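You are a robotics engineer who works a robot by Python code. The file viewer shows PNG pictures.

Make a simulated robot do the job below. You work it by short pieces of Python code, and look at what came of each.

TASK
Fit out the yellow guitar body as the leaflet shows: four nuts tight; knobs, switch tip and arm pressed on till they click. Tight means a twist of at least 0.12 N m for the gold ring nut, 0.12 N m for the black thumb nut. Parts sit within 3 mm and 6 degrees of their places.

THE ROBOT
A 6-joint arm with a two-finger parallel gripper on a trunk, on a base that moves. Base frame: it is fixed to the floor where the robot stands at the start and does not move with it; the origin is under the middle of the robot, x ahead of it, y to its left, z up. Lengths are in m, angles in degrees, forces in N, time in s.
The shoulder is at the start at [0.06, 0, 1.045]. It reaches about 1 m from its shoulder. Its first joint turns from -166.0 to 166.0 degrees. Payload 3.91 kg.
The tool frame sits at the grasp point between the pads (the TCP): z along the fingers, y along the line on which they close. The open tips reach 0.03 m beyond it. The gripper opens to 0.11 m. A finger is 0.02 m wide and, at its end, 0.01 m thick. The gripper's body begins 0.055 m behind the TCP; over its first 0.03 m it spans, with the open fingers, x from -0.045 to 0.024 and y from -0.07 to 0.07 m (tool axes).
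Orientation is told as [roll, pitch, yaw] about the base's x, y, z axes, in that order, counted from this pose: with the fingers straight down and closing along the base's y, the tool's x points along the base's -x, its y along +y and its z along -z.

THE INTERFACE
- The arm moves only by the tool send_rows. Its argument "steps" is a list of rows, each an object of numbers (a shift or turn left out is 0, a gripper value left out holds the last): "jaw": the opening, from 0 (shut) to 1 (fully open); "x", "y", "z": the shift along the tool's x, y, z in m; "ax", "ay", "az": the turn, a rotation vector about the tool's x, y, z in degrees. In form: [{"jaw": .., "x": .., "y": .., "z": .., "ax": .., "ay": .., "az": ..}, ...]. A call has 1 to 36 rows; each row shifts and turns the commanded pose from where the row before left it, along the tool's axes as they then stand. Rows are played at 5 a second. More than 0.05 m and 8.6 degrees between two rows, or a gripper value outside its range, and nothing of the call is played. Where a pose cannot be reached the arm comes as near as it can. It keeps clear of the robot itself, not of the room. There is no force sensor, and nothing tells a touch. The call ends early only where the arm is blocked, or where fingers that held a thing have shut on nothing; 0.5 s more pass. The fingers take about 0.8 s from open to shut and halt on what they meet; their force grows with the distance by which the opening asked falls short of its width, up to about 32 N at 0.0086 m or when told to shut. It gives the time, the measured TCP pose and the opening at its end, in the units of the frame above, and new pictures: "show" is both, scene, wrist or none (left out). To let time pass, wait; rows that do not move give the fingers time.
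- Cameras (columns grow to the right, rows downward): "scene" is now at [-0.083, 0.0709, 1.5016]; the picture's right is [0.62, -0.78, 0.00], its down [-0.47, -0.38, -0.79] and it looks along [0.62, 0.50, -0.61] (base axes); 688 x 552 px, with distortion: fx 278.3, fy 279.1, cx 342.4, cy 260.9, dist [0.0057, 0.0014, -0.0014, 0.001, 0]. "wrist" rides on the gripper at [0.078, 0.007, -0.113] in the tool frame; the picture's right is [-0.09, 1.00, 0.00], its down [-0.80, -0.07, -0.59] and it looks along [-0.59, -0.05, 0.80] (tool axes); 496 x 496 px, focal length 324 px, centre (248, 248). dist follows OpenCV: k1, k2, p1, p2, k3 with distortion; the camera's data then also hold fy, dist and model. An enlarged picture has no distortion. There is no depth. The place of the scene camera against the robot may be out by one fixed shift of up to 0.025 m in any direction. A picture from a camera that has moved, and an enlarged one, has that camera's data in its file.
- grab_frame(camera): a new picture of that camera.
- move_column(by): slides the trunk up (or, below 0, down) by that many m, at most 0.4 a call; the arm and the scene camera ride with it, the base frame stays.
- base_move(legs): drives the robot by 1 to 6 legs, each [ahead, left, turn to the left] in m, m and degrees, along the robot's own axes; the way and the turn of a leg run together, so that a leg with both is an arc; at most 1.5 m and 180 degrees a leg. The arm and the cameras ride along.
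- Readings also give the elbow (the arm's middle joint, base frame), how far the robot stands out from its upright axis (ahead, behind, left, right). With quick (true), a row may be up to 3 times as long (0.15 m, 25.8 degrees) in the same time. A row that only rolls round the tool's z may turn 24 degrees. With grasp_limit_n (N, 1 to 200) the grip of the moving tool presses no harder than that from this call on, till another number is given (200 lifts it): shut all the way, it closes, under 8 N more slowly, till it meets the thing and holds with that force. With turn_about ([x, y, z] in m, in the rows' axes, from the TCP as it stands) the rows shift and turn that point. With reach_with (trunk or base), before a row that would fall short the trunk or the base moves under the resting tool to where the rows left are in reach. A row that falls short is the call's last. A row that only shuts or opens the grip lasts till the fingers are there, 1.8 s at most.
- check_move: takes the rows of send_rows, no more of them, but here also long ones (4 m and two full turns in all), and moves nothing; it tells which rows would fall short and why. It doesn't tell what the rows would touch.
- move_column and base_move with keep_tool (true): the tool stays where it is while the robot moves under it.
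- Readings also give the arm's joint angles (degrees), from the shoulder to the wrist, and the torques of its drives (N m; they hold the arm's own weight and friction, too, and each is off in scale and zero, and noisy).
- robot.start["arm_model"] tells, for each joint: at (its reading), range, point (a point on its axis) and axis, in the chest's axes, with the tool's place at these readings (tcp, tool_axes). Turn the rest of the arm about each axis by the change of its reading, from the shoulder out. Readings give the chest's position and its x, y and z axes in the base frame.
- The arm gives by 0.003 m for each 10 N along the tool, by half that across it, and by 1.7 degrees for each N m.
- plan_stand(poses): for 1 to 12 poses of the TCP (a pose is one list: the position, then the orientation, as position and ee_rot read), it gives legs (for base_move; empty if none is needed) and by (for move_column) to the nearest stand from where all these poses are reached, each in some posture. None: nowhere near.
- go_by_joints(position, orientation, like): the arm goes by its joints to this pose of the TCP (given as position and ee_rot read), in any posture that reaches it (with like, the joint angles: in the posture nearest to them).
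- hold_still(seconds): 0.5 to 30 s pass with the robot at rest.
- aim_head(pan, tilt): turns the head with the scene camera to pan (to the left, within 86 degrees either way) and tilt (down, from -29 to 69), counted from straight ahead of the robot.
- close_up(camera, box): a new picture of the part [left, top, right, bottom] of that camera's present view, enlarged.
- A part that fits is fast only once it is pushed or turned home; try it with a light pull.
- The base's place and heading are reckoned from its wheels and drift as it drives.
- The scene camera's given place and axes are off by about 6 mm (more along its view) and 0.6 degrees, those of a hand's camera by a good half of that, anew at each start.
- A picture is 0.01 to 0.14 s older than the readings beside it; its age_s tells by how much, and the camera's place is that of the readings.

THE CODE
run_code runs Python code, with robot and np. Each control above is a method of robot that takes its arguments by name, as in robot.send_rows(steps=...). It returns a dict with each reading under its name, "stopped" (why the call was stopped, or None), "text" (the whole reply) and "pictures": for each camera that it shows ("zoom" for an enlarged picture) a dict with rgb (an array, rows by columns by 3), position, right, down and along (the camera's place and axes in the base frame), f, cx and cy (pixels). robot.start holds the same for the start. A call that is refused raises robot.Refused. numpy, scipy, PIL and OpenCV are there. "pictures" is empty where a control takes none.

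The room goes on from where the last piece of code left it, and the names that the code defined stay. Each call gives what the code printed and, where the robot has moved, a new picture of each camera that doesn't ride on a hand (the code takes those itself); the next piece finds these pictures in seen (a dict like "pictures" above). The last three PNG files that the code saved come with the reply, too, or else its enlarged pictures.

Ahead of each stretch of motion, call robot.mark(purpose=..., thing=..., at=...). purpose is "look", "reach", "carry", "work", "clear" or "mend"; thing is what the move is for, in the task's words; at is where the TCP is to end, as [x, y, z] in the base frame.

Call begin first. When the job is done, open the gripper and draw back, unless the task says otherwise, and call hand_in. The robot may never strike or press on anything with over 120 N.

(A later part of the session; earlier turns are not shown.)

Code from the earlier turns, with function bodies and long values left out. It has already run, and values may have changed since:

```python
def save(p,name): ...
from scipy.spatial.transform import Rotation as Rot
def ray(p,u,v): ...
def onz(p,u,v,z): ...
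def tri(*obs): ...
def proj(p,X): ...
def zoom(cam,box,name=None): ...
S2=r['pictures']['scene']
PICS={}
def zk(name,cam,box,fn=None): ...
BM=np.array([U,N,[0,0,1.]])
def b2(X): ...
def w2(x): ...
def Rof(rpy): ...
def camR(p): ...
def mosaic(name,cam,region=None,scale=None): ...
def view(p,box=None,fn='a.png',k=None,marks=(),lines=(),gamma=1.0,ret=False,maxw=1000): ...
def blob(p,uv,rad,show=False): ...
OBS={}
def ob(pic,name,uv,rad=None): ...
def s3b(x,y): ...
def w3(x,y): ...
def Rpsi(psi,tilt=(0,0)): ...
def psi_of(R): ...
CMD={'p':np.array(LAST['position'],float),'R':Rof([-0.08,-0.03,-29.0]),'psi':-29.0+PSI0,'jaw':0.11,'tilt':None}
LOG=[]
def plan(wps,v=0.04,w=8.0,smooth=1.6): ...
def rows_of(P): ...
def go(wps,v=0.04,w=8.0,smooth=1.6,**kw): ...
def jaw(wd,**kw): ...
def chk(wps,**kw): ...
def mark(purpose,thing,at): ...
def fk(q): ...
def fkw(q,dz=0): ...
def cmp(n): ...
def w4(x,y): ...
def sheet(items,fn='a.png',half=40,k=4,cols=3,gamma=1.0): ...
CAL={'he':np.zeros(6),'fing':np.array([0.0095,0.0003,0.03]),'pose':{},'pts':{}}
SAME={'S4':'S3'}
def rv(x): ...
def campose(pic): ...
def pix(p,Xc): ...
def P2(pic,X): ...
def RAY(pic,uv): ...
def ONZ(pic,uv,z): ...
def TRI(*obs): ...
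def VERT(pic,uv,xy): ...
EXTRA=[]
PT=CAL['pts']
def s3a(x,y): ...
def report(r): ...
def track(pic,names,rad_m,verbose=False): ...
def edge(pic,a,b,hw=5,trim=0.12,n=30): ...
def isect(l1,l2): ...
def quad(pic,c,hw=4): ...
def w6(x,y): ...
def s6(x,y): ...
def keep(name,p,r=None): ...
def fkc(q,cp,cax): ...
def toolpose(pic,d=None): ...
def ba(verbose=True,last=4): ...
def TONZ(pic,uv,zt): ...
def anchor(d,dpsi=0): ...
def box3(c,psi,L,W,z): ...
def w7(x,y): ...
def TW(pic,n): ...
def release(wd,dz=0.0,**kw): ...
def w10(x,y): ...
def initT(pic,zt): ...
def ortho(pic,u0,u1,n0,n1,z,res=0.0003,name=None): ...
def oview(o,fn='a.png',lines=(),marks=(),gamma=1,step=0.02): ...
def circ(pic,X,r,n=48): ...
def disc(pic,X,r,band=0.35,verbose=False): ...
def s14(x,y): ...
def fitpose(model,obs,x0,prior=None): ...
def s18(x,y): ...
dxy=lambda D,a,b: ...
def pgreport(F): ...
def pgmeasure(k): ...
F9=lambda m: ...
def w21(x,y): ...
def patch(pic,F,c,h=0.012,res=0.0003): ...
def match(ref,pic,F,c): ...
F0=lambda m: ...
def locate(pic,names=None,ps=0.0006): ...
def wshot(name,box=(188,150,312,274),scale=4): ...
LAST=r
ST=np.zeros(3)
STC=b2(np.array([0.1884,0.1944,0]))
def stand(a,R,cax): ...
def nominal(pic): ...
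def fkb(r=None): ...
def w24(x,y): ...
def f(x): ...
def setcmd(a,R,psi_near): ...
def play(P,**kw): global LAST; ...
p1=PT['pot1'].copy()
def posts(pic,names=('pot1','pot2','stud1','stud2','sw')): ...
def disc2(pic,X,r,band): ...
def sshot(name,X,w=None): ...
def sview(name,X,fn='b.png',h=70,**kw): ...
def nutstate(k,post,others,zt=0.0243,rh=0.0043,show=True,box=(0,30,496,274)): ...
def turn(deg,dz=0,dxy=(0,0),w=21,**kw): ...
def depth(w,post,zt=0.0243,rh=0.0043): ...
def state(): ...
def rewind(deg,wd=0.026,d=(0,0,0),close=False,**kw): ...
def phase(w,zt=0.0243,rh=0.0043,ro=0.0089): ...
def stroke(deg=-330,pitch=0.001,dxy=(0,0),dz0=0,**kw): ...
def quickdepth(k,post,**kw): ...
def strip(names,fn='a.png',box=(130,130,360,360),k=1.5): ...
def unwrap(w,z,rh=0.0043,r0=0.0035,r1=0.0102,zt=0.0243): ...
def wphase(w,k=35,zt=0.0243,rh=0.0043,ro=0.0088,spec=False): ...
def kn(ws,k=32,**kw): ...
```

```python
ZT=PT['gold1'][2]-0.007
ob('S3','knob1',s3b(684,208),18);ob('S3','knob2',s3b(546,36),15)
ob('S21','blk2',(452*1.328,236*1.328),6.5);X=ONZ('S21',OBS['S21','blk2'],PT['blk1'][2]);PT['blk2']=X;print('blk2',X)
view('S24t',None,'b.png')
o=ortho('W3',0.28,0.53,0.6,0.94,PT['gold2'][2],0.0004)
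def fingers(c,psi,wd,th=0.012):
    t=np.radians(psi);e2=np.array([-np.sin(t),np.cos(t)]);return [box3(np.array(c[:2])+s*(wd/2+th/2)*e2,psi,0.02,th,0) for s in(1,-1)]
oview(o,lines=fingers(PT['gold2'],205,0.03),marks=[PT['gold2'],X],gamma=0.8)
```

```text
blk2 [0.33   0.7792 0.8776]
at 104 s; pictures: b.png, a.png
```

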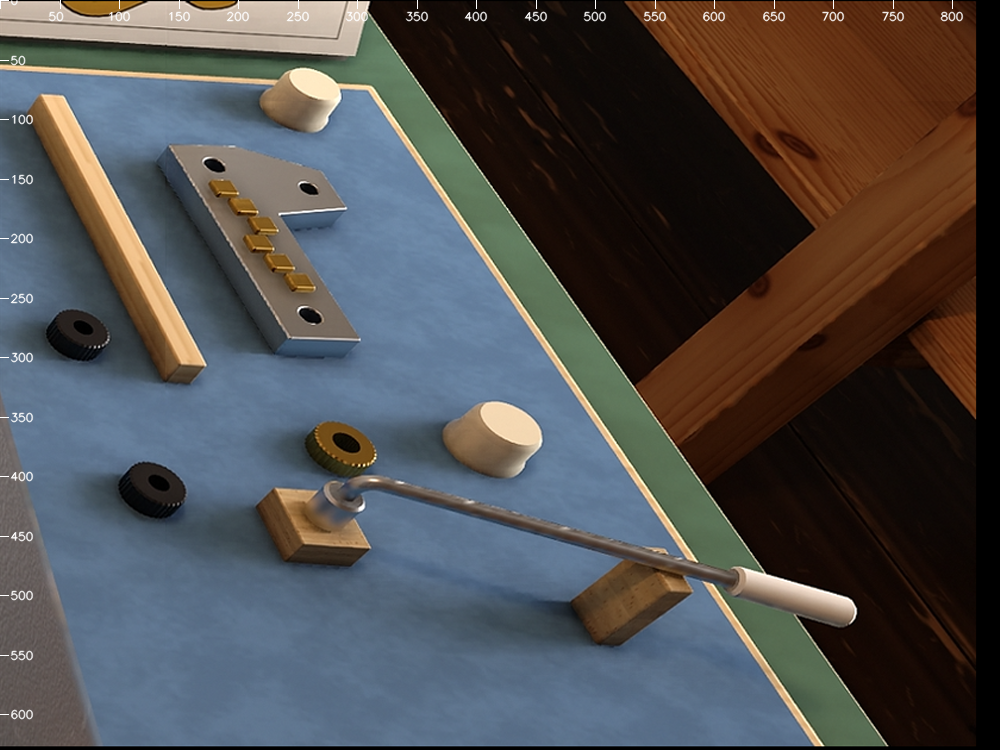

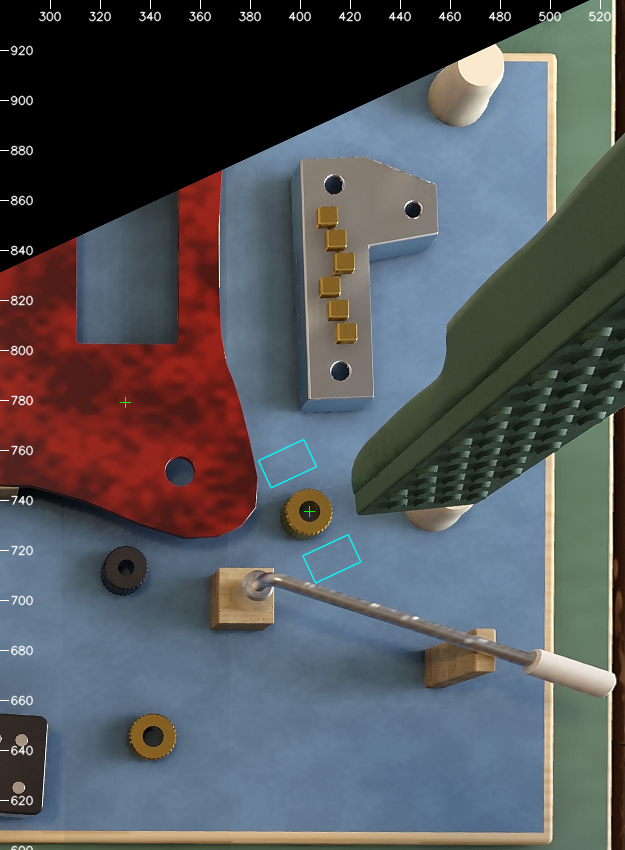

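```python
g=PT['gold2'].copy()
mark('clear','gold ring nut',(p1[0],p1[1],0.975))
release(0.028)
mark('reach','second gold ring nut',(g[0],g[1],0.9005))
go([(None,None,0.975,-10,None,0.025),(-0.29,0.685,1.0,5,0.03),(g[0]-0.04,g[1],0.995,195),(g[0],g[1],0.96,215),(None,None,0.917,None,None,0.016)],v=0.045,w=8.4)
mosaic('W39','wrist',[0,0,400,284]);view('W39',None,'a.png',marks=[P2('W39',PT[n]) for n in('gold2','blk1','blk2','br_a')])
sshot('S39',PT['pot2']);view('S39',None,'b.png',marks=[P2('S39',PT[n]) for n in('pot1','pot2','stud1','stud2','B_n0')])
```

```text
t=105.2 stop=None cmd=[-0.3289  0.6799  0.9355] psi=-23.0 fk-cmd=[-1.  -0.7  0.1] rot=[ 0.06 -0.17 -0.23] read-cmd=[ 2.   2.3 -1.2] grip=0.0284 chestz=1.0457
   q=[-123.4, 48.9, 0.0, 71.4, -0.1, 59.7, 167.4] tq=[0.27, -24.06, 0.68, -7.59, -0.87, 0.05, -0.18]
t=112.9 stop=None cmd=[0.4037 0.7357 0.917 ] psi=215.0 fk-cmd=[-1.7 -0.4 -2.6] rot=[-0.29 -0.02 -0.06] read-cmd=[ 1.5 -1.2 -1. ] grip=0.0313 chestz=1.044
   q=[-42.3, 46.6, 0.0, 80.3, -0.2, 53.3, -151.8] tq=[-0.06, -22.84, 0.42, -6.31, -0.88, -0.04, -0.03]
at 113 s; pictures: scene, a.png, b.png
```

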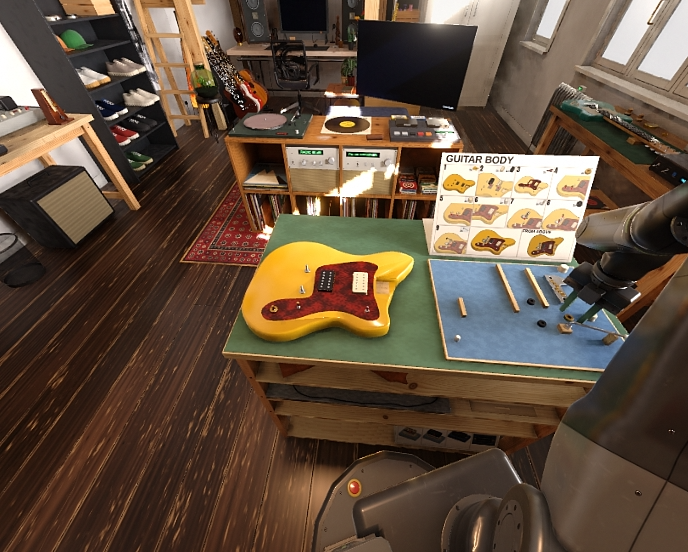

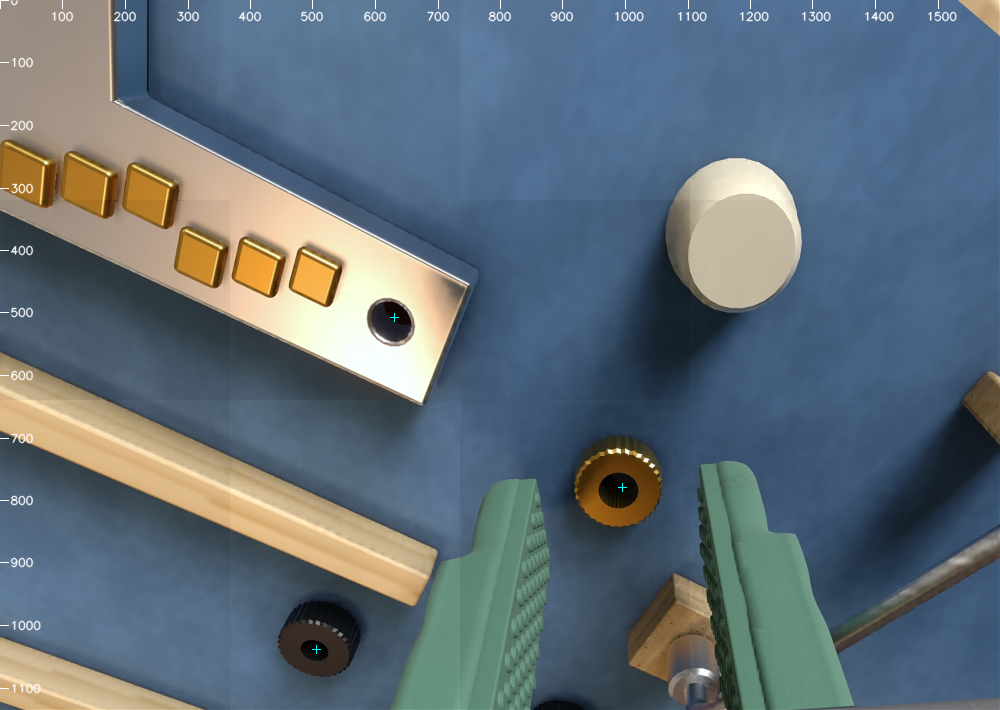

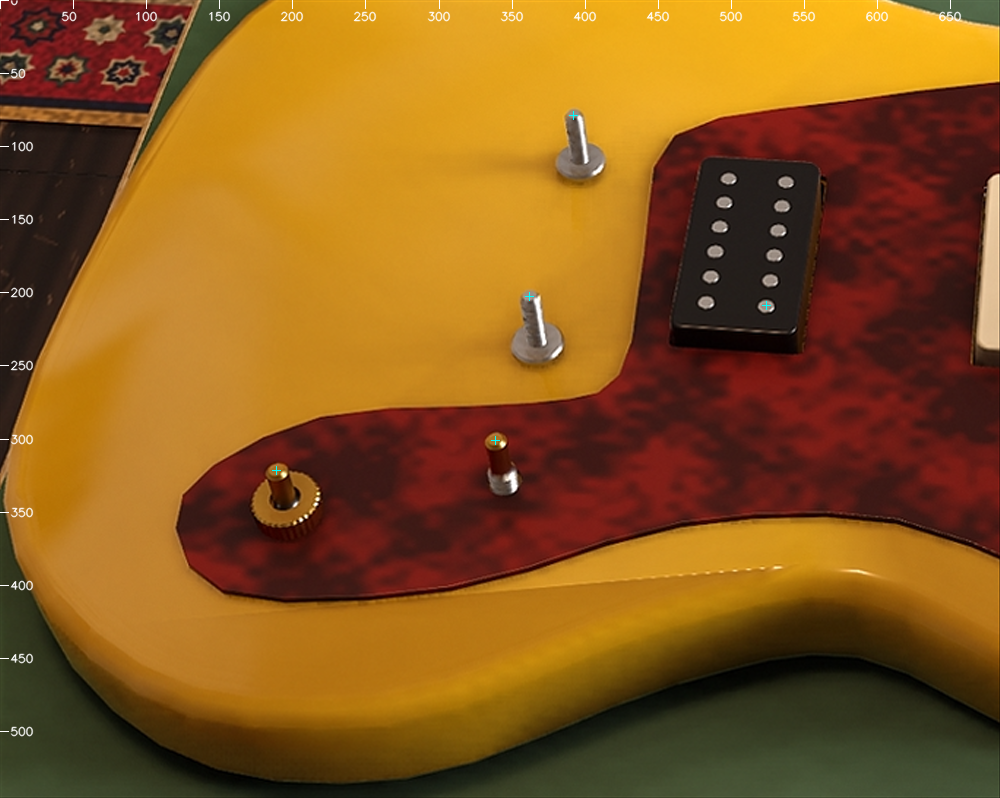

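```python
def w39(x,y): return np.array([x*1.6,y*1.6])
for n,uv,r_ in (('gold2',(618.5,490),0.0043),('blk2',(314.5,650.5),0.0033),('br_a',(391,322),0.0037)):
    OBS['W39',n]=disc('W39',ONZ('W39',w39(*uv),PT[n][2]),r_,0.15,True)[0]
OBS['W39','knob1']=disc('W39',ONZ('W39',w39(741,251),0.885),0.0088,0.1,True)[0]
OBS['S3','knob1']=disc('S3',ONZ('S3',s3b(686,210),0.885),0.0088,0.2,True)[0]
OBS['S24t','knob1']=disc('S24t',ONZ('S24t',(506*.84,425*.84),0.885),0.0088,0.2,True)[0]
OBS['S3','knob2']=disc('S3',ONZ('S3',s3b(546,36),0.885),0.0088,0.2,True)[0]
OBS['S24t','knob2']=disc('S24t',ONZ('S24t',(312*.84,84*.84),0.885),0.0088,0.2,True)[0]
EXTRA.append(lambda D:[(D['knob1'][2]-D['knob2'][2])/0.0001,(D['blk1'][2]-D['blk2'][2])/0.0001])
ba(last=1)
for n in ('gold2','blk2','knob1','knob2','br_a'): print(n,PT[n])
g=PT['gold2'].copy();a,R=toolpose('W39');e=a-b2(CMD['p']);print(e)
go([tuple(np.array([g[0],g[1],g[2]+0.0246])-e)],v=0.008)
wshot('W40');OBS['W40','gold2']=disc('W40',g,0.0043,0.3,True)[0];a,R=locate('W40');TN=(g-a)@R;print('nut in tool',TN)
view('W40',None,'a.png',k=1.2)
```

```text
W39 shift mm [-0.11  0.07] r 4.24 inl 71
W39 shift mm [0.04 0.12] r 3.27 inl 67
W39 shift mm [0.1  0.07] r 3.62 inl 68
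W39 shift mm [-0.2  -0.16] r 8.98 inl 72
S3 shift mm [1.01 0.64] r 9.08 inl 55
S24t shift mm [2.07 1.16] r 9.02 inl 62
S3 shift mm [-0.43 -1.26] r 8.94 inl 42
S24t shift mm [1.1 0.4] r 8.99 inl 48
cost 183.4 dof 456 he [ 3.16  1.33 -3.7 ] [ 0.18 -0.07  0.4 ] sd [0.22 0.2  0.59] [0.05 0.07 0.04] fing [0.0097 0.0008 0.03  ]
  W39 [ 0.7  -0.37  0.08] [-0.   -0.   -0.01]
gold2 [0.4034 0.7358 0.8762]
blk2 [0.3299 0.7792 0.8776]
knob1 [0.4564 0.742  0.8852]
knob2 [0.4665 0.9073 0.8852]
br_a [0.4144 0.7899 0.8794]
[-0.001  -0.0008 -0.0025]
t=114.0 stop=None cmd=[0.4044 0.7366 0.9033] psi=215.0 fk-cmd=[-2.1 -0.8 -3.9] rot=[-0.38  0.04  0.04] read-cmd=[ 2.3 -2.4 -2.5] grip=0.0313 chestz=1.044
   q=[-42.3, 48.1, 0.0, 80.5, -0.2, 51.7, -151.9] tq=[0.47, -22.46, 0.15, -6.2, -0.84, -0.13, -0.12]
W40 shift mm [-0.67  0.5 ] r 4.22 inl 72
  locate W40 1 d [ 0.59 -0.53 -0.13] tool [0.4029 0.7353 0.8992] tool-cmd [-1.5  -1.3  -4.07] res 0.2
nut in tool [ 0.0008 -0.0002  0.0231]
at 114 s; pictures: scene, a.png
```

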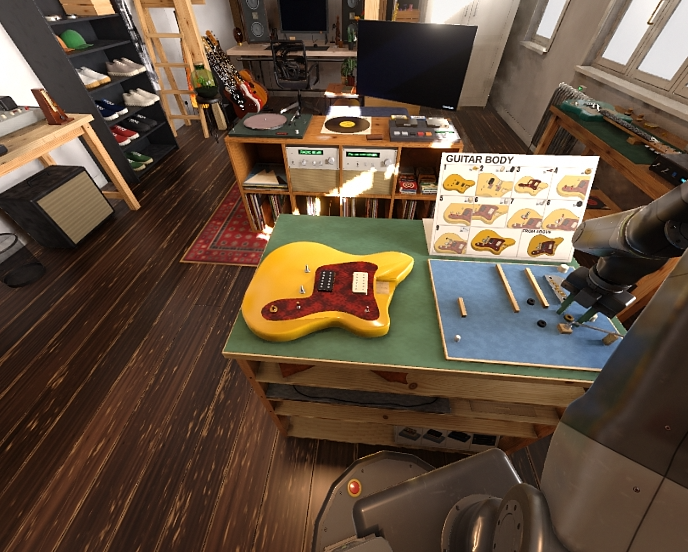

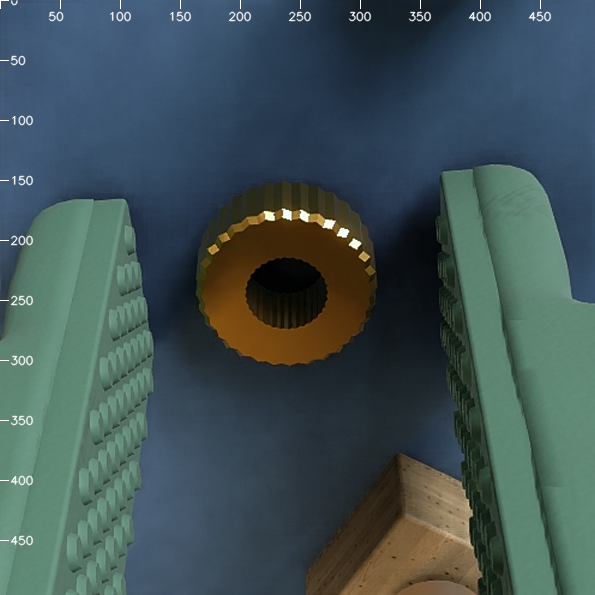

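```python
s=state();s[2]+=0.0008;s[4]=0;play(np.array([s,s]),grasp_limit_n=18)
assert 0.014<LAST['grip_width']<0.021
zt=fkb()[0][2]-g[2];print(zt)
p2=PT['pot2'].copy()
mark('carry','second gold ring nut',(p2[0],p2[1],0.940))
t=p2-(BM@Rpsi(302))@[0.0006,0,0]
go([(None,None,0.955,None,None,0.025),(0.36,0.735,0.995,224),(t[0]+0.04,t[1],0.995,296),(t[0],t[1],0.98,302,None,0.03),(None,None,0.9595,None,None,0.012)],v=0.045)
def heldnut(k,post,others,zt,rh,h,tn):
    w=f'W{k}';mosaic(w,'wrist',[60,0,430,274]);posts(w,others);a,R=locate(w)
    OBS[w,tn]=disc(w,a+R@[0.0003,0,zt],rh,0.3,True)[0];PT[tn]=TONZ(w,OBS[w,tn],zt)
    sshot(f'S{k}',PT[post],w)
    try:
        uv=disc(f'S{k}',a+R@PT[tn],rh,0.3,True)[0];X,e=TRI((w,OBS[w,tn]),(f'S{k}',uv));print('  by two cameras',(X-a)@R,e)
    except Exception as ex: print(ex)
    b=a+R@(PT[tn]+[0,0,h]);print('nut in tool',PT[tn],'bottom',b,'post',PT[post],'need',np.round((PT[post]-b)*1000,2))
    view(w,None,'a.png',maxw=700);sview(f'S{k}',PT[post]);return PT[post]-b
need=heldnut(41,'pot2',('pot1','stud1'),zt,0.0043,0.007,'T_g2')
```

```text
t=115.8 stop=None cmd=[0.4044 0.7366 0.9041] psi=215.0 fk-cmd=[-0.9 -0.8 -2.7] rot=[-0.1   0.16  0.06] read-cmd=[ 2.1 -2.6 -1.8] grip=0.0168 chestz=1.044
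   q=[-42.1, 47.9, 0.0, 80.4, 0.1, 51.8, -152.3] tq=[0.06, -22.85, 0.47, -6.4, -0.77, 0.06, -0.14]
0.025232887624587197
t=121.1 stop=None cmd=[-0.2709  0.6941  0.9595] psi=302.0 fk-cmd=[-2.7  2.7 -1.2] rot=[-0.15  0.01 -0.38] read-cmd=[ 2.   2.9 -1.6] grip=0.0168 chestz=1.0448
   q=[-118.4, 43.9, 0.0, 76.5, 0.2, 59.6, -162.6] tq=[0.08, -22.69, 0.53, -6.83, -0.81, -0.12, -0.14]
   pot1 not found
   stud1 not found
  locate W41 0 d [0. 0. 0.] tool [-0.2736  0.6968  0.9583] tool-cmd [-2.72  2.74 -1.25] res None
W41 shift mm [ 0.39 -0.45] r 4.27 inl 58
S41 shift mm [ 1.54 -1.27] r 4.14 inl 40
  by two cameras [-0.0011  0.0005  0.0265] [0.47, 0.47]
nut in tool [-0.0003  0.0001  0.0252] bottom [-0.2734  0.6965  0.926 ] post [-0.2712  0.6946  0.9257] need [ 2.17 -1.96 -0.3 ]
at 121 s; pictures: scene, a.png, b.png
```

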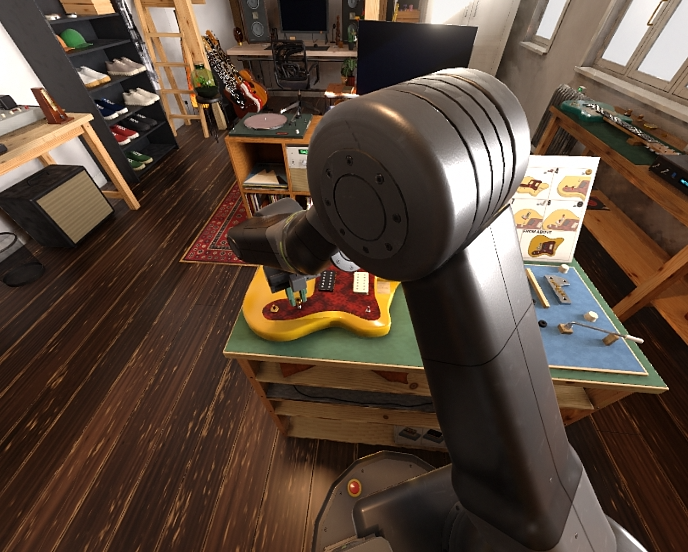

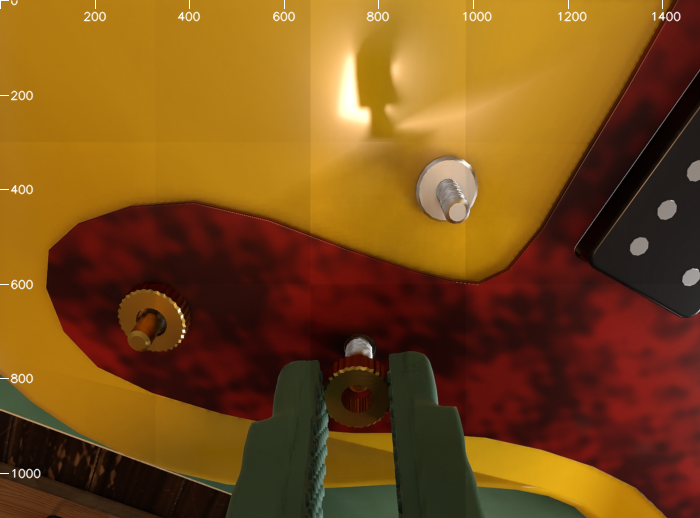

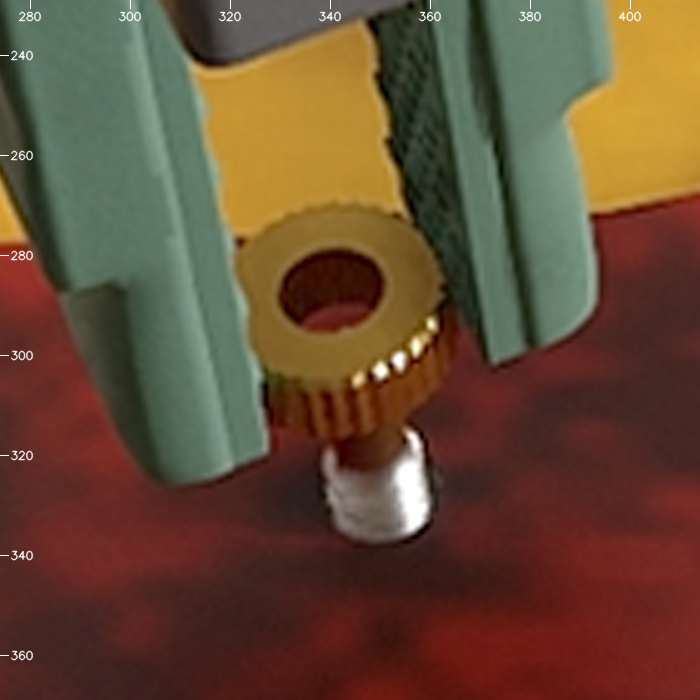

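```python
prev=None
for c,r in LOG:
    v=(r['chest position'],r['chest axes'][0],r['chest axes'][2][:2],r['robot x, y, heading'])
    if prev is None or np.abs(np.array(v[0])-prev[0]).max()>0.00025: print(r['t'],*v,r['trunk travel left (down, up)'])
    prev=v
for n in ('S24','S29','S39','S41'): print(n,PICS[n]['position'],PICS[n]['along'])
for n,uv in (('pot1',(138.5,341)),('stud1',(458,213))):
    OBS['W41',n]=disc('W41',ONZ('W41',np.array(uv)*1480/700,PT[n][2]),0.002,0.25,True)[0]
a,R=locate('W41',ps=0.002)
sheet([('W41',OBS['W41',n]) for n in('pot1','stud1')]+[('S41',P2('S41',PT[n]),16) for n in('pot1','B_n0')],k=3.2,cols=4)
```

```text
8.7 [0.1889, 0.1944, 1.0443] [0.8279, -0.5608, 0.0001] [0.0007, 0.0013] [0.1856, 0.1929, -34.2] [-0.46, 0.08]
13.6 [0.1884, 0.195, 1.0452] [0.8279, -0.5608, 0.0017] [-0.0004, 0.0025] [0.1856, 0.1929, -34.2] [-0.46, 0.08]
17.4 [0.1883, 0.1946, 1.0454] [0.8279, -0.5608, 0.0016] [-0.0005, 0.0021] [0.1856, 0.1929, -34.2] [-0.46, 0.08]
18.3 [0.1883, 0.1951, 1.0452] [0.8279, -0.5608, 0.0018] [-0.0004, 0.0026] [0.1856, 0.1929, -34.2] [-0.46, 0.08]
23.0 [0.189, 0.1934, 1.0446] [0.8279, -0.5608, 0.0004] [0.0005, 0.0014] [0.1856, 0.1929, -34.2] [-0.46, 0.08]
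28.8 [0.1888, 0.195, 1.0454] [0.8279, -0.5608, 0.0015] [-0.0002, 0.0024] [0.1856, 0.1929, -34.2] [-0.46, 0.08]
36.1 [0.1906, 0.1955, 1.044] [0.8279, -0.5608, 0.0] [0.0012, 0.0018] [0.1856, 0.1929, -34.2] [-0.46, 0.08]
44.9 [0.188, 0.1966, 1.0451] [0.8279, -0.5608, 0.0016] [-0.0004, 0.0024] [0.1856, 0.1929, -34.2] [-0.46, 0.08]
52.2 [0.1898, 0.194, 1.0453] [0.8279, -0.5608, -0.0002] [0.001, 0.0011] [0.1856, 0.1929, -34.2] [-0.46, 0.08]
60.3 [0.1884, 0.1944, 1.0457] [0.8279, -0.5608, 0.0021] [-0.0009, 0.0024] [0.1856, 0.1929, -34.2] [-0.46, 0.08]
65.1 [0.1883, 0.1941, 1.0457] [0.9695, -0.2453, 0.0016] [-0.0011, 0.0021] [0.192, 0.1934, -14.4] [-0.46, 0.08]
66.9 [0.1884, 0.1944, 1.0457] [0.9694, -0.2453, 0.0016] [-0.001, 0.0024] [0.192, 0.1934, -14.4] [-0.46, 0.08]
93.3 [0.1882, 0.1941, 1.0457] [0.9695, -0.2452, 0.0017] [-0.0012, 0.0022] [0.192, 0.1934, -14.4] [-0.46, 0.08]
99.6 [0.1883, 0.1945, 1.0457] [0.9694, -0.2453, 0.0017] [-0.0011, 0.0024] [0.192, 0.1934, -14.4] [-0.46, 0.08]
101.5 [0.1884, 0.1941, 1.0457] [0.9695, -0.2452, 0.0015] [-0.0011, 0.0021] [0.192, 0.1934, -14.4] [-0.46, 0.08]
112.9 [0.1897, 0.1931, 1.044] [0.9695, -0.2452, -0.0009] [0.0012, 0.0011] [0.192, 0.1934, -14.4] [-0.46, 0.08]
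121.1 [0.1884, 0.1963, 1.0448] [0.9695, -0.2452, 0.0013] [-0.0009, 0.0021] [0.192, 0.1934, -14.4] [-0.46, 0.08]
S24 [0.0741 0.3268 1.4869] [ 0.3558  0.61   -0.7081]
S29 [0.0742 0.327  1.4869] [ 0.3561  0.6098 -0.7081]
S39 [0.0777 0.3253 1.4873] [ 0.3544  0.6106 -0.7083]
S41 [0.0746 0.3269 1.4869] [ 0.3559  0.6098 -0.7082]
W41 shift mm [-0.14 -0.52] r 1.97 inl 54
W41 shift mm [-0.29  0.15] r 2.0 inl 67
  locate W41 2 d [ 1.74 -2.1   0.83] tool [-0.2719  0.6947  0.9591] tool-cmd [-0.98  0.64 -0.42] res 0.7
at 121 s; pictures: a.png
```

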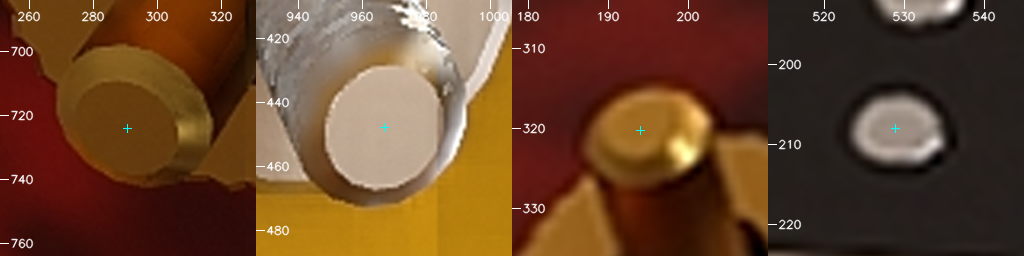

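```python
def fkc(q,cp,cax):
    p,R=fk(q);C=Rot.from_matrix(np.array(cax).T).as_matrix();c=np.array([0.1888+cax[2][0],0.1929+cax[2][1],1.045])
    if abs(cp[2]-1.045)>0.004: c[2]=cp[2];print('TRUNK MOVED')
    return b2(c+C@p),BM@C@R
for p in PICS.values():
    for k in('nom','stk'): p.pop(k,None)
def restand():
    ks=[k for k in CAL['pose'] if PICS[k]['cam']=='wrist' and PICS[k]['cax'][0][0]>0.9]
    A=[];b=[]
    for k in ks:
        a=nominal(k)[0]-STC;d=CAL['pose'][k];A+=[[1,0,-a[1]],[0,1,a[0]]];b+=[d[0],d[1]]
    x=np.linalg.lstsq(np.array(A),np.array(b),rcond=None)[0]
    for k in ks+['S24']:
        a=nominal(k)[0]-STC;CAL['pose'][k]=CAL['pose'][k]-np.array([x[0]-a[1]*x[2],x[1]+a[0]*x[2],0,0,0,x[2]])
    ST[:]+=x;print('stand',ST)
ba(False);restand();ba(last=40)
for n in ('pot1','pot2','stud1','stud2','sw','gold2','blk1','knob1','tip'): print(n,PT[n],np.round(CAL['sd'][n]*1000,2))
print([tuple(np.round((fkb(r)[0]-b2(c['p']))*1000,1)) for c,r in LOG[-6:]])
a,R=toolpose('W41');uv=disc('S41',a+R@PT['T_g2'],0.0043,0.3,True)[0];X,e=TRI(('W41',OBS['W41','T_g2']),('S41',uv));print('two cams',(X-a)@R,e)
zt=fkb(LOG[-2][1])[0][2]-PT['gold2'][2];T=TONZ('W41',OBS['W41','T_g2'],zt);print(T,'need',np.round((PT['pot2']-a-R@(T+[0,0,0.007]))*1000,2))
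```

```text
stand [-0.0022  0.0005  0.0037]
cost 181.8 dof 462 he [ 2.88  1.42 -3.42] [ 0.21 -0.03  0.38] sd [0.21 0.19 0.59] [0.05 0.07 0.04] fing [0.0096 0.0007 0.03  ]
  S3 [ -5.89 -13.89 -10.68] [-0.02  0.41 -0.11]
  W3 [ 0.3  -0.01 -0.06] [-0.   -0.02  0.03]
  W4 [-0.21 -0.48  0.22] [-0.02 -0.01 -0.06]
  s2_pu [ -6.23 -15.77 -11.53] [ 0.09  0.41 -0.08]
  A0 [ -5.45 -15.65  -9.13] [-0.16  0.4   0.18]
  W5 [-0.48 -0.43  0.1 ] [-0.01 -0.    0.01]
  W6 [-0.1   0.8   0.35] [ 0.    0.12 -0.01]
  W7 [-0.17  0.22 -0.54] [ 0.   -0.02 -0.03]
  W10 [-0.4   0.13  0.14] [-0.01 -0.    0.01]
  W11 [-0.54 -0.   -0.12] [ 0.    0.   -0.01]
  W14 [-0.37  0.53  0.26] [0.   0.01 0.03]
  W15 [-0.09  0.6   0.01] [0.   0.   0.01]
  W18 [-0.76 -0.15 -0.3 ] [-0.04 -0.01  0.01]
  W19 [-0.45  0.16  0.42] [ 0.01  0.04 -0.12]
  W20 [-0.6  -0.02  0.05] [0.02 0.   0.05]
  W21 [-0.06 -0.24  0.09] [-0.01  0.   -0.01]
  W22 [-0.02  0.45 -0.04] [ 0.  0. -0.]
  W23 [-1.15  0.52 -0.58] [ 0.02  0.01 -0.03]
  W24 [ 0.25 -0.82  0.  ] [-0.01 -0.01 -0.03]
  S24 [ -0.66 -14.64 -10.49] [-0.07  0.47 -0.03]
  W25 [ 0.59  0.06 -0.02] [-0.   -0.01  0.  ]
  W26 [ 0.36  0.29 -0.18] [ 0.02 -0.02 -0.04]
  W27 [0.39 0.18 0.38] [ 0.01 -0.02  0.03]
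  W28 [0.02 0.24 0.04] [-0.02  0.02  0.06]
  W29 [0.18 0.47 0.07] [ 0.01 -0.01 -0.01]
  W30 [0.29 0.36 0.36] [-0.01  0.01  0.05]
  W31 [ 0.11  0.15 -0.04] [ 0.   -0.01 -0.01]
  W32 [ 0.06 -0.06  0.01] [-0.02  0.01  0.03]
  W33 [0.4  0.1  0.07] [ 0. -0.  0.]
  W34 [ 0.5  -1.1  -0.34] [-0. -0. -0.]
  W35 [-0.22 -0.22 -0.06] [-0.  0. -0.]
  W36 [ 0.07 -0.41 -0.11] [-0. -0. -0.]
  W37 [ 0.02 -0.62  0.14] [-0. -0. -0.]
  W38 [-0.21 -0.25 -0.04] [-0.  0.  0.]
  W39 [ 0.85 -0.28 -0.09] [-0.   -0.01 -0.  ]
  W40 [ 0.72 -0.31 -0.19] [-0. -0. -0.]
  W41 [ 0.51 -0.18 -0.07] [ 0.01 -0.01 -0.04]
pot1 [-0.3297  0.68    0.9246] [0.12 0.12 0.59]
pot2 [-0.2715  0.6948  0.9246] [0.13 0.11 0.59]
stud1 [-0.2712  0.7457  0.9257] [0.12 0.11 0.6 ]
stud2 [-0.271   0.82    0.9257] [0.15 0.19 0.6 ]
sw [-0.101   0.6958  0.9227] [0.16 0.18 0.66]
gold2 [0.4036 0.7356 0.8767] [0.24 0.21 0.62]
blk1 [0.3302 0.7126 0.8781] [0.2  0.19 0.62]
knob1 [0.4566 0.7418 0.8858] [0.29 0.23 0.66]
tip [0.1136 0.653  0.8868] [0.19 0.18 0.71]
[(np.float64(-0.6), np.float64(0.2), np.float64(-1.1)), (np.float64(-1.7), np.float64(-0.5), np.float64(-0.6)), (np.float64(-1.6), np.float64(-0.5), np.float64(-1.6)), (np.float64(-1.9), np.float64(-0.9), np.float64(-2.9)), (np.float64(-0.7), np.float64(-0.9), np.float64(-1.7)), (np.float64(-2.0), np.float64(1.2), np.float64(-1.0))]
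S41 shift mm [ 0.48 -0.32] r 4.24 inl 37
two cams [-0.0005  0.0003  0.0256] [0.12, 0.12]
[-0.0006  0.0002  0.0257] need [ 0.43  0.17 -1.09]
at 121 s; pictures: none, as the robot has not moved
```

```python
c0=b2(CMD['p']);p2=PT['pot2'].copy()
go([(c0[0]+0.0006,c0[1]+0.0000,0.956),(None,None,0.9408)],v=0.006)
quickdepth(42,'pot2',zt=0.0255);strip(['W42'])
```

```text
t=122.3 stop=None cmd=[-0.2703  0.6941  0.9408] psi=302.0 fk-cmd=[-1.6  0.8  0. ] rot=[-0.07 -0.04  0.1 ] read-cmd=[ 1.1  1.2 -0.3] grip=0.0168 chestz=1.0449
   q=[-118.4, 45.3, 0.0, 77.4, 0.1, 57.3, -163.1] tq=[0.76, -19.72, 0.33, -4.04, -0.6, 0.34, -0.1]
  [42] depth 9.42 post in tool [-0.31  0.17 16.22] tool-post [-0.32  0.19 16.22]
at 122 s; pictures: scene, a.png
```

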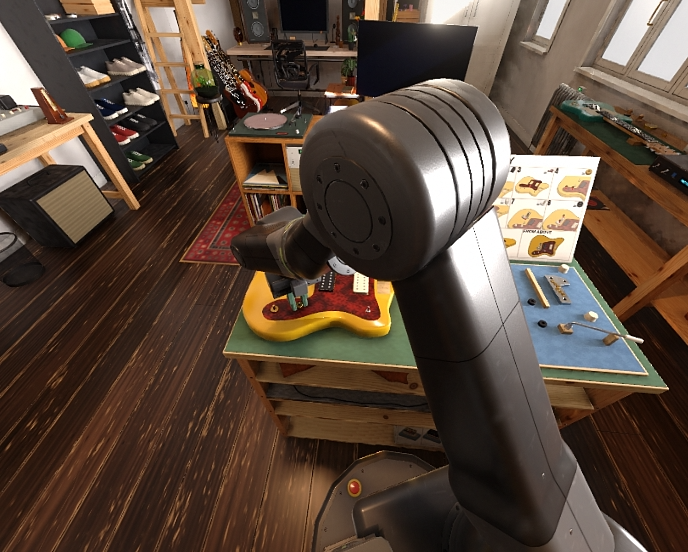

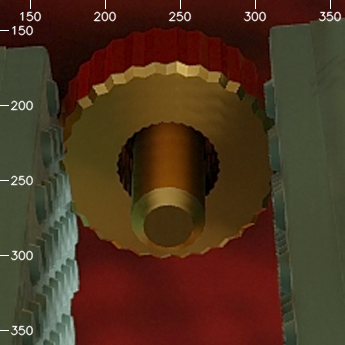

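```python
K=[42]
def nk(): K[0]+=1;return K[0]
def centre_corr(post,gain=0.5):
    a,_=toolpose(f'W{K[0]}');return gain*(PT[post]-a)[:2]
mark('work','second gold ring nut',(p2[0],p2[1],0.9355))
turn(-329,-0.0006);d1=quickdepth(nk(),'pot2',zt=0.0255)
assert d1>10.1
for i in range(2):
    cc=centre_corr('pot2');a,_=toolpose(f'W{K[0]}');dz=(p2[2]-d1/1000+0.0245)-a[2]
    rewind(329,d=(cc[0],cc[1],0.6*dz))
    stroke(-329,0.0012);d2=quickdepth(nk(),'pot2');assert d2-d1>0.7;d1=d2
strip([f'W{k}' for k in range(43,K[0]+1)])
```

```text
t=126.1 stop=None cmd=[-0.2703  0.6941  0.9402] psi=-27.0 fk-cmd=[-1.4  0.6 -0.9] rot=[ 0.28 -0.01 -0.34] read-cmd=[ 1.5  1.9 -0.5] grip=0.0168 chestz=1.0441
   q=[-118.5, 45.2, 0.0, 77.9, -0.2, 56.6, 166.6] tq=[-0.04, -22.13, 0.55, -4.77, -0.49, 1.15, -0.08]
  [43] depth 10.51 post in tool [-0.1   0.24 14.76] tool-post [-0.2  -0.24 14.76]
t=130.4 stop=None cmd=[-0.2702  0.6942  0.9397] psi=302.0 fk-cmd=[-1.4 -0.1 -0.1] rot=[-0.14 -0.   -0.15] read-cmd=[2.5 1.5 0.3] grip=0.0259 chestz=1.0441
   q=[-118.4, 45.3, 0.0, 77.6, 0.2, 57.1, -162.9] tq=[0.23, -23.08, 0.49, -6.39, -0.81, -0.12, -0.14]
t=135.0 stop=None cmd=[-0.2702  0.6942  0.9386] psi=-27.0 fk-cmd=[-1.4  0.4 -0. ] rot=[ 0.03  0.08 -0.3 ] read-cmd=[ 2.   1.5 -0.6] grip=0.0169 chestz=1.0441
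   q=[-118.4, 45.3, 0.0, 77.8, 0.1, 56.7, 166.3] tq=[0.28, -20.93, 0.34, -4.26, -0.52, 0.99, -0.06]
  [44] depth 11.58 post in tool [ 0.05  0.18 14.06] tool-post [-0.02 -0.19 14.06]
t=139.3 stop=None cmd=[-0.2702  0.6943  0.938 ] psi=302.0 fk-cmd=[-1.8  0.6  0.4] rot=[-0.08 -0.05  0.  ] read-cmd=[ 3.1  1.8 -0.1] grip=0.026 chestz=1.0446
   q=[-118.4, 45.5, 0.0, 77.5, 0.1, 57.0, -163.0] tq=[-0.43, -22.59, 0.54, -6.85, -0.87, 0.04, -0.08]
t=143.9 stop=None cmd=[-0.2702  0.6943  0.9369] psi=-27.0 fk-cmd=[-1.9  0.4  0.3] rot=[ 0.24  0.07 -0.3 ] read-cmd=[2.4 2.8 0.7] grip=0.0169 chestz=1.0446
   q=[-118.5, 45.5, 0.0, 77.8, -0.1, 56.4, 166.5] tq=[-0.6, -20.88, 0.31, -5.64, -0.57, 0.09, -0.12]
  [45] depth 12.9 post in tool [-0.23  0.16 12.75] tool-post [-0.27 -0.09 12.75]
at 144 s; pictures: scene, a.png
```

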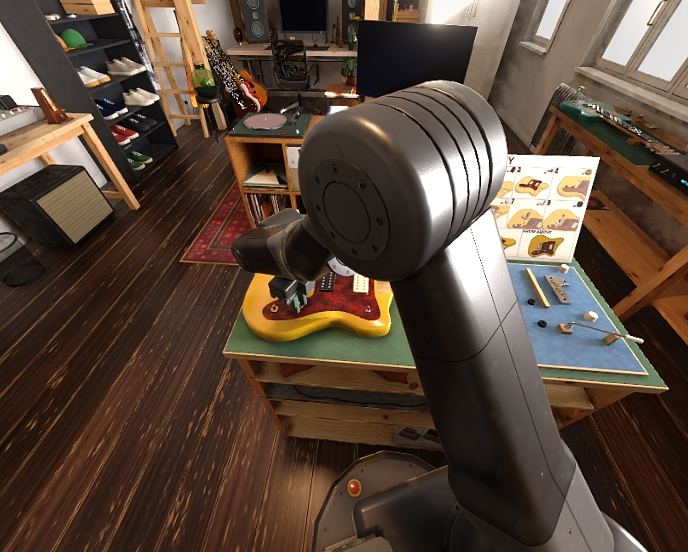

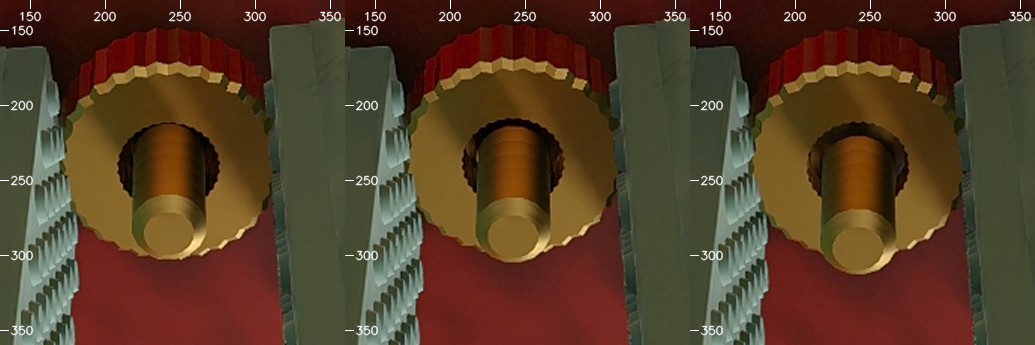

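```python
rewind(225,d=(0.0001,0,-0.0008))
stroke(-220,0.0009,grasp_limit_n=28);quickdepth(nk(),'pot2')
turn(-5,w=2.5);quickdepth(nk(),'pot2')
kn([f'W{k}' for k in (K[0]-1,K[0])]);strip([f'W{k}' for k in (K[0]-1,K[0])]+['W38'])
```

```text
t=147.0 stop=None cmd=[-0.2701  0.6943  0.9361] psi=198.0 fk-cmd=[-1.3 -0.2 -0.6] rot=[-0.21 -0.07 -0.05] read-cmd=[ 3.4  0.8 -0.5] grip=0.0259 chestz=1.0446
   q=[-118.4, 45.7, 0.0, 77.7, 0.2, 56.7, -59.0] tq=[0.21, -22.21, 0.56, -7.15, -0.97, 0.05, -0.09]
t=150.6 stop=None cmd=[-0.2701  0.6943  0.9355] psi=-22.0 fk-cmd=[-0.6 -0.3 -0.6] rot=[ 0.05 -0.28 -0.04] read-cmd=[ 3.8  1.  -0.1] grip=0.0174 chestz=1.0447
   q=[-118.5, 45.7, 0.0, 77.9, -0.2, 56.5, 161.3] tq=[-1.19, -21.18, 0.13, -6.37, -0.64, 0.04, -0.13]
  [46] depth 13.15 post in tool [ 1.16  0.16 10.33] tool-post [ 0.96 -0.59 10.33]
t=151.6 stop=None cmd=[-0.2701  0.6943  0.9355] psi=-27.0 fk-cmd=[-1.1 -0.5 -0.3] rot=[ 0.1  -0.08 -0.09] read-cmd=[ 3.8  0.8 -0.1] grip=0.0168 chestz=1.0446
   q=[-118.5, 45.6, 0.0, 78.0, -0.1, 56.3, 166.3] tq=[-0.67, -23.08, 0.28, -6.38, -0.65, 0.1, -0.09]
  [47] depth 13.29 post in tool [ 0.94  0.15 10.68] tool-post [ 0.75 -0.58 10.68]
W46 world (2.9, 0.11) in hand 2.4
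W47 world (3.4, 0.105) in hand 8.0
at 152 s; pictures: scene, a.png
```

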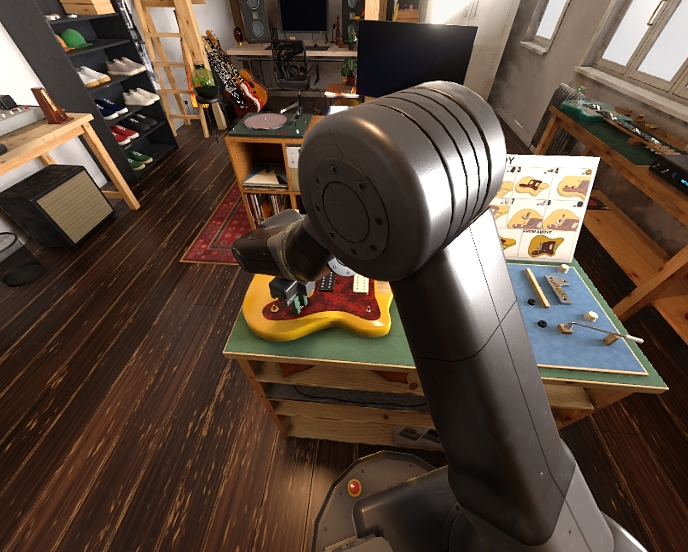

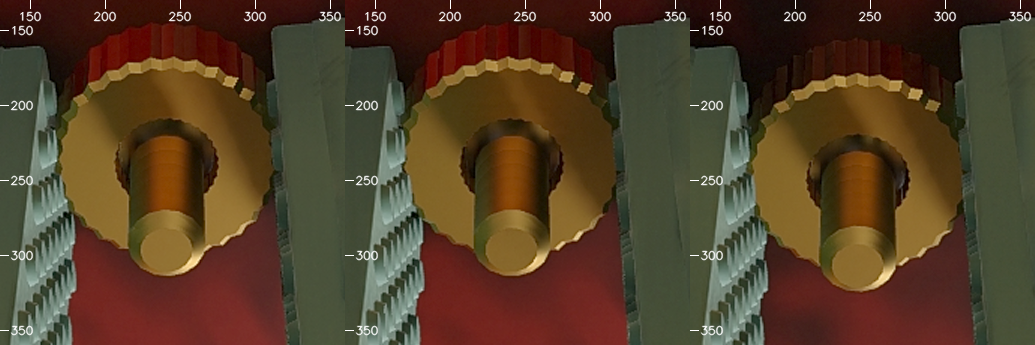

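```python
keep('s2full',S2,LOG[0][1])['cam']='scene';SAME['s2full']='s2_pu';SAME['s3']='S3'
p=keep('s39full',dict(PICS['S39'],f=278.3,cx=342.4,cy=260.9),LOG[-1][1]);SAME['s39full']='S24'
for nm,a,b,c in (('top right',(463.5,128.5),(470,138.5),(599,155.5)),('top left',(340,141.5),(337,152),(443,152.5)),('foot right',(464.5,219),(471,233.5),(573,261)),('foot left',(352,238),(351,254.5),(427,255))):
    print(nm,TRI(('s2full',a),('s3',b),('s39full',c)),ONZ('s3',b,0.866))
print(ONZ('S3',(1975,51),0.866),ONZ('S3',(1275,185),0.866))
z=zk('sarm','scene',[215,200,345,320],'a.png');SAME['sarm']='S24'
a,R=fkb();print(a,[P2('sarm',a+[0,0,h]) for h in (0,0.135,0.205)])
view('sarm',None,'a.png',k=1.2,marks=[P2('sarm',a+[0,0,h]) for h in (0,0.135,0.205)])
a,R=toolpose('W21');view('S21',[600,0,1320,600],'b.png',marks=[P2('S21',a+[0,0,h]) for h in (0,0.135,0.205)])
k1=PT['knob1'];c=P2('S3',k1);view('S3',[c[0]-50,c[1]-30,c[0]+40,c[1]+55],'c.png',k=8,lines=[circ('S3',k1-[0,0,dz],r_) for dz,r_ in((0,0.009),(0.002,0.01),(0.012,0.0105),(0.016,0.012))])
```

```text
top right (array([0.5032, 1.0796, 1.1362]), [2.63, 2.28, 3.67]) [0.9761 1.6508 0.866 ]
top left (array([0.0883, 1.0848, 1.1383]), [0.89, 5.59, 4.73]) [0.2378 1.6917 0.866 ]
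foot right (array([0.4868, 0.9153, 0.8955]), [3.9, 2.65, 5.68]) [0.513  0.9431 0.866 ]
foot left (array([0.0993, 0.9857, 0.8348]), [3.16, 1.35, 4.01]) [0.0898 0.9567 0.866 ]
[0.5071 0.9444 0.866 ] [0.0928 0.9491 0.866 ]
[-0.2712  0.6938  0.9352] [array([425.9271, 455.3176]), array([390.1154, 274.0242]), array([366.4199, 154.0673])]
at 152 s; pictures: a.png, b.png, c.png
```

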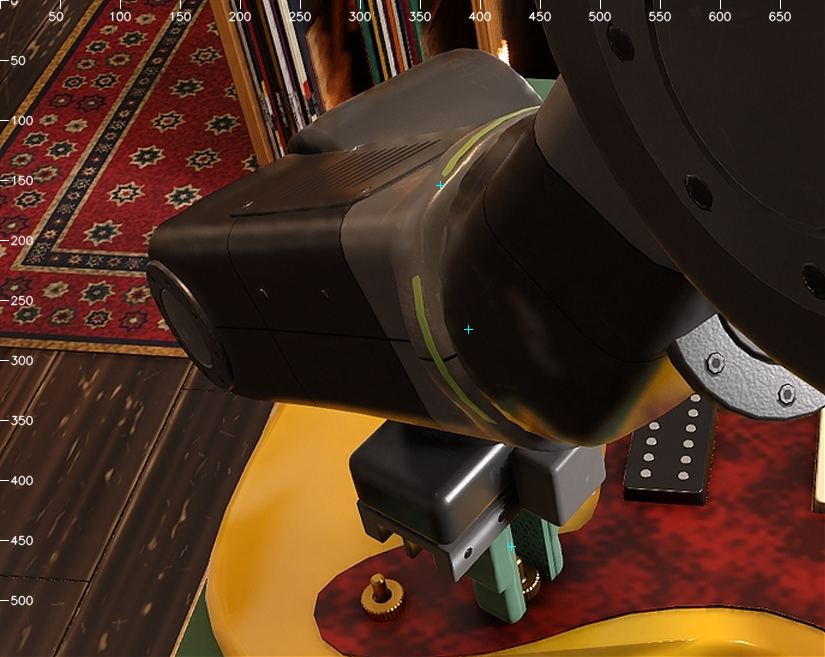

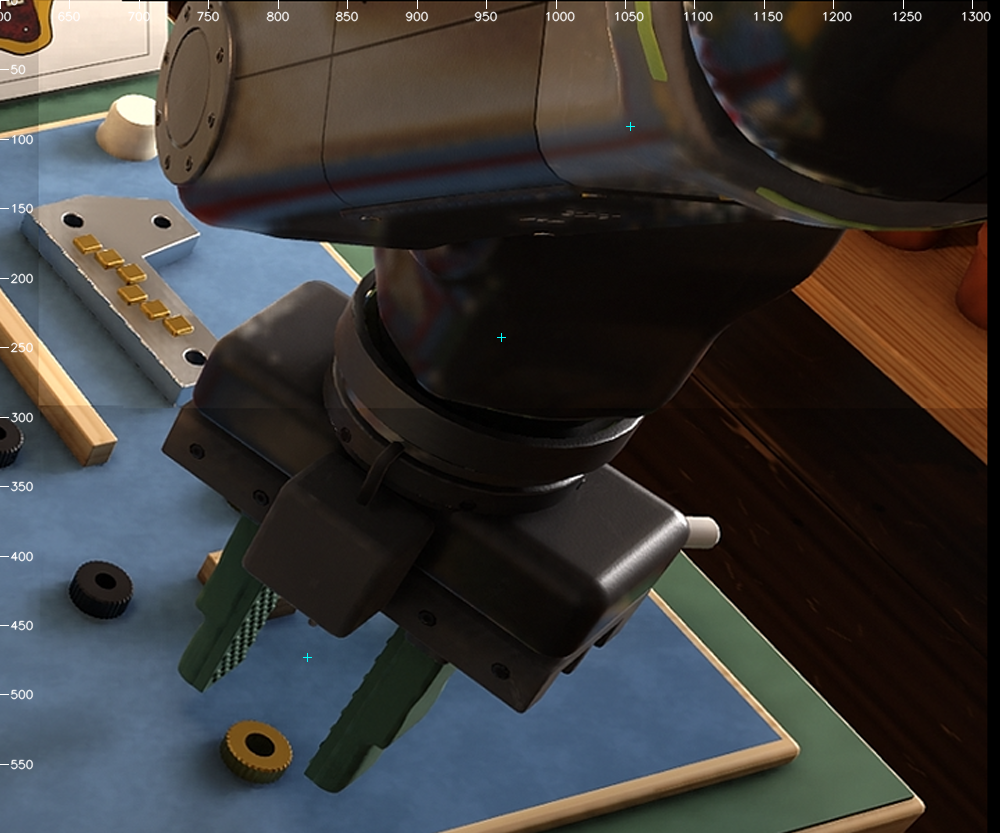

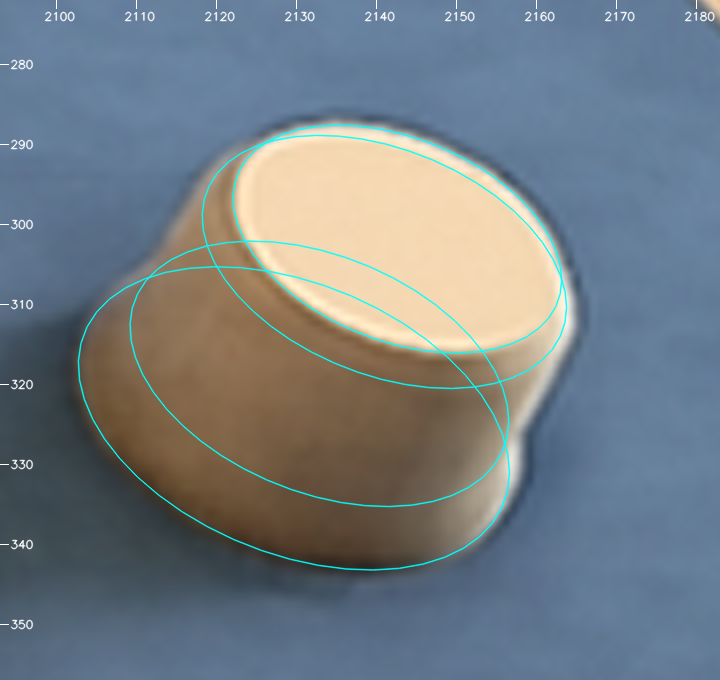

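```python
mark('clear','second gold ring nut',(p2[0],p2[1],0.975))
release(0.028)
ETRAY=np.array([-0.0012,-0.001,-0.0022])
t=k1+[0,0,0.020]
mark('reach','knob',t);t=t-ETRAY
go([(None,None,0.975,-22,None,0.025),(-0.23,0.70,0.998,-15,0.036),(t[0]-0.04,t[1],0.995,64),(t[0],t[1],0.955,70),(None,None,t[2],None,None,0.016)],v=0.045)
k=nk();w=f'W{k}';mosaic(w,'wrist',[130,0,496,284])
OBS[w,'knob1']=disc(w,k1,0.009,0.25,True)[0];a,R=locate(w);print('knob in tool',(k1-a)@R)
view(w,None,'a.png',marks=[OBS[w,'knob1']])
sshot(f'S{k}',PT['pot2']);view(f'S{k}',None,'b.png',marks=[P2(f'S{k}',PT[n]) for n in('pot1','pot2','stud1','stud2','B_n0')],k=1.2)
```

```text
t=152.3 stop=None cmd=[-0.2701  0.6943  0.9355] psi=-27.0 fk-cmd=[-1.1 -0.5  0.2] rot=[ 0.05 -0.16 -0.19] read-cmd=[3.6 0.4 0.2] grip=0.028 chestz=1.0446
   q=[-118.5, 45.6, 0.0, 77.9, -0.1, 56.5, 166.4] tq=[0.3, -22.72, 0.4, -7.21, -0.87, 0.0, -0.15]
t=157.9 stop=None cmd=[0.4578 0.7428 0.908 ] psi=70.0 fk-cmd=[-1.1 -1.9 -2.6] rot=[-0.09  0.18 -0.1 ] read-cmd=[ 3.1 -2.7 -3.1] grip=0.0359 chestz=1.0454
   q=[-37.6, 51.0, 0.0, 73.1, 0.1, 56.0, -11.7] tq=[-0.49, -24.78, 0.35, -6.52, -0.97, -0.07, -0.06]
W48 shift mm [-1.79  0.27] r 8.94 inl 64
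  locate W48 1 d [ 1.75 -0.31  0.08] tool [0.4584 0.7406 0.9056] tool-cmd [ 0.63 -2.24 -2.48] res 0.2
knob in tool [-0.0006  0.0021  0.0197]
at 158 s; pictures: scene, a.png, b.png
```

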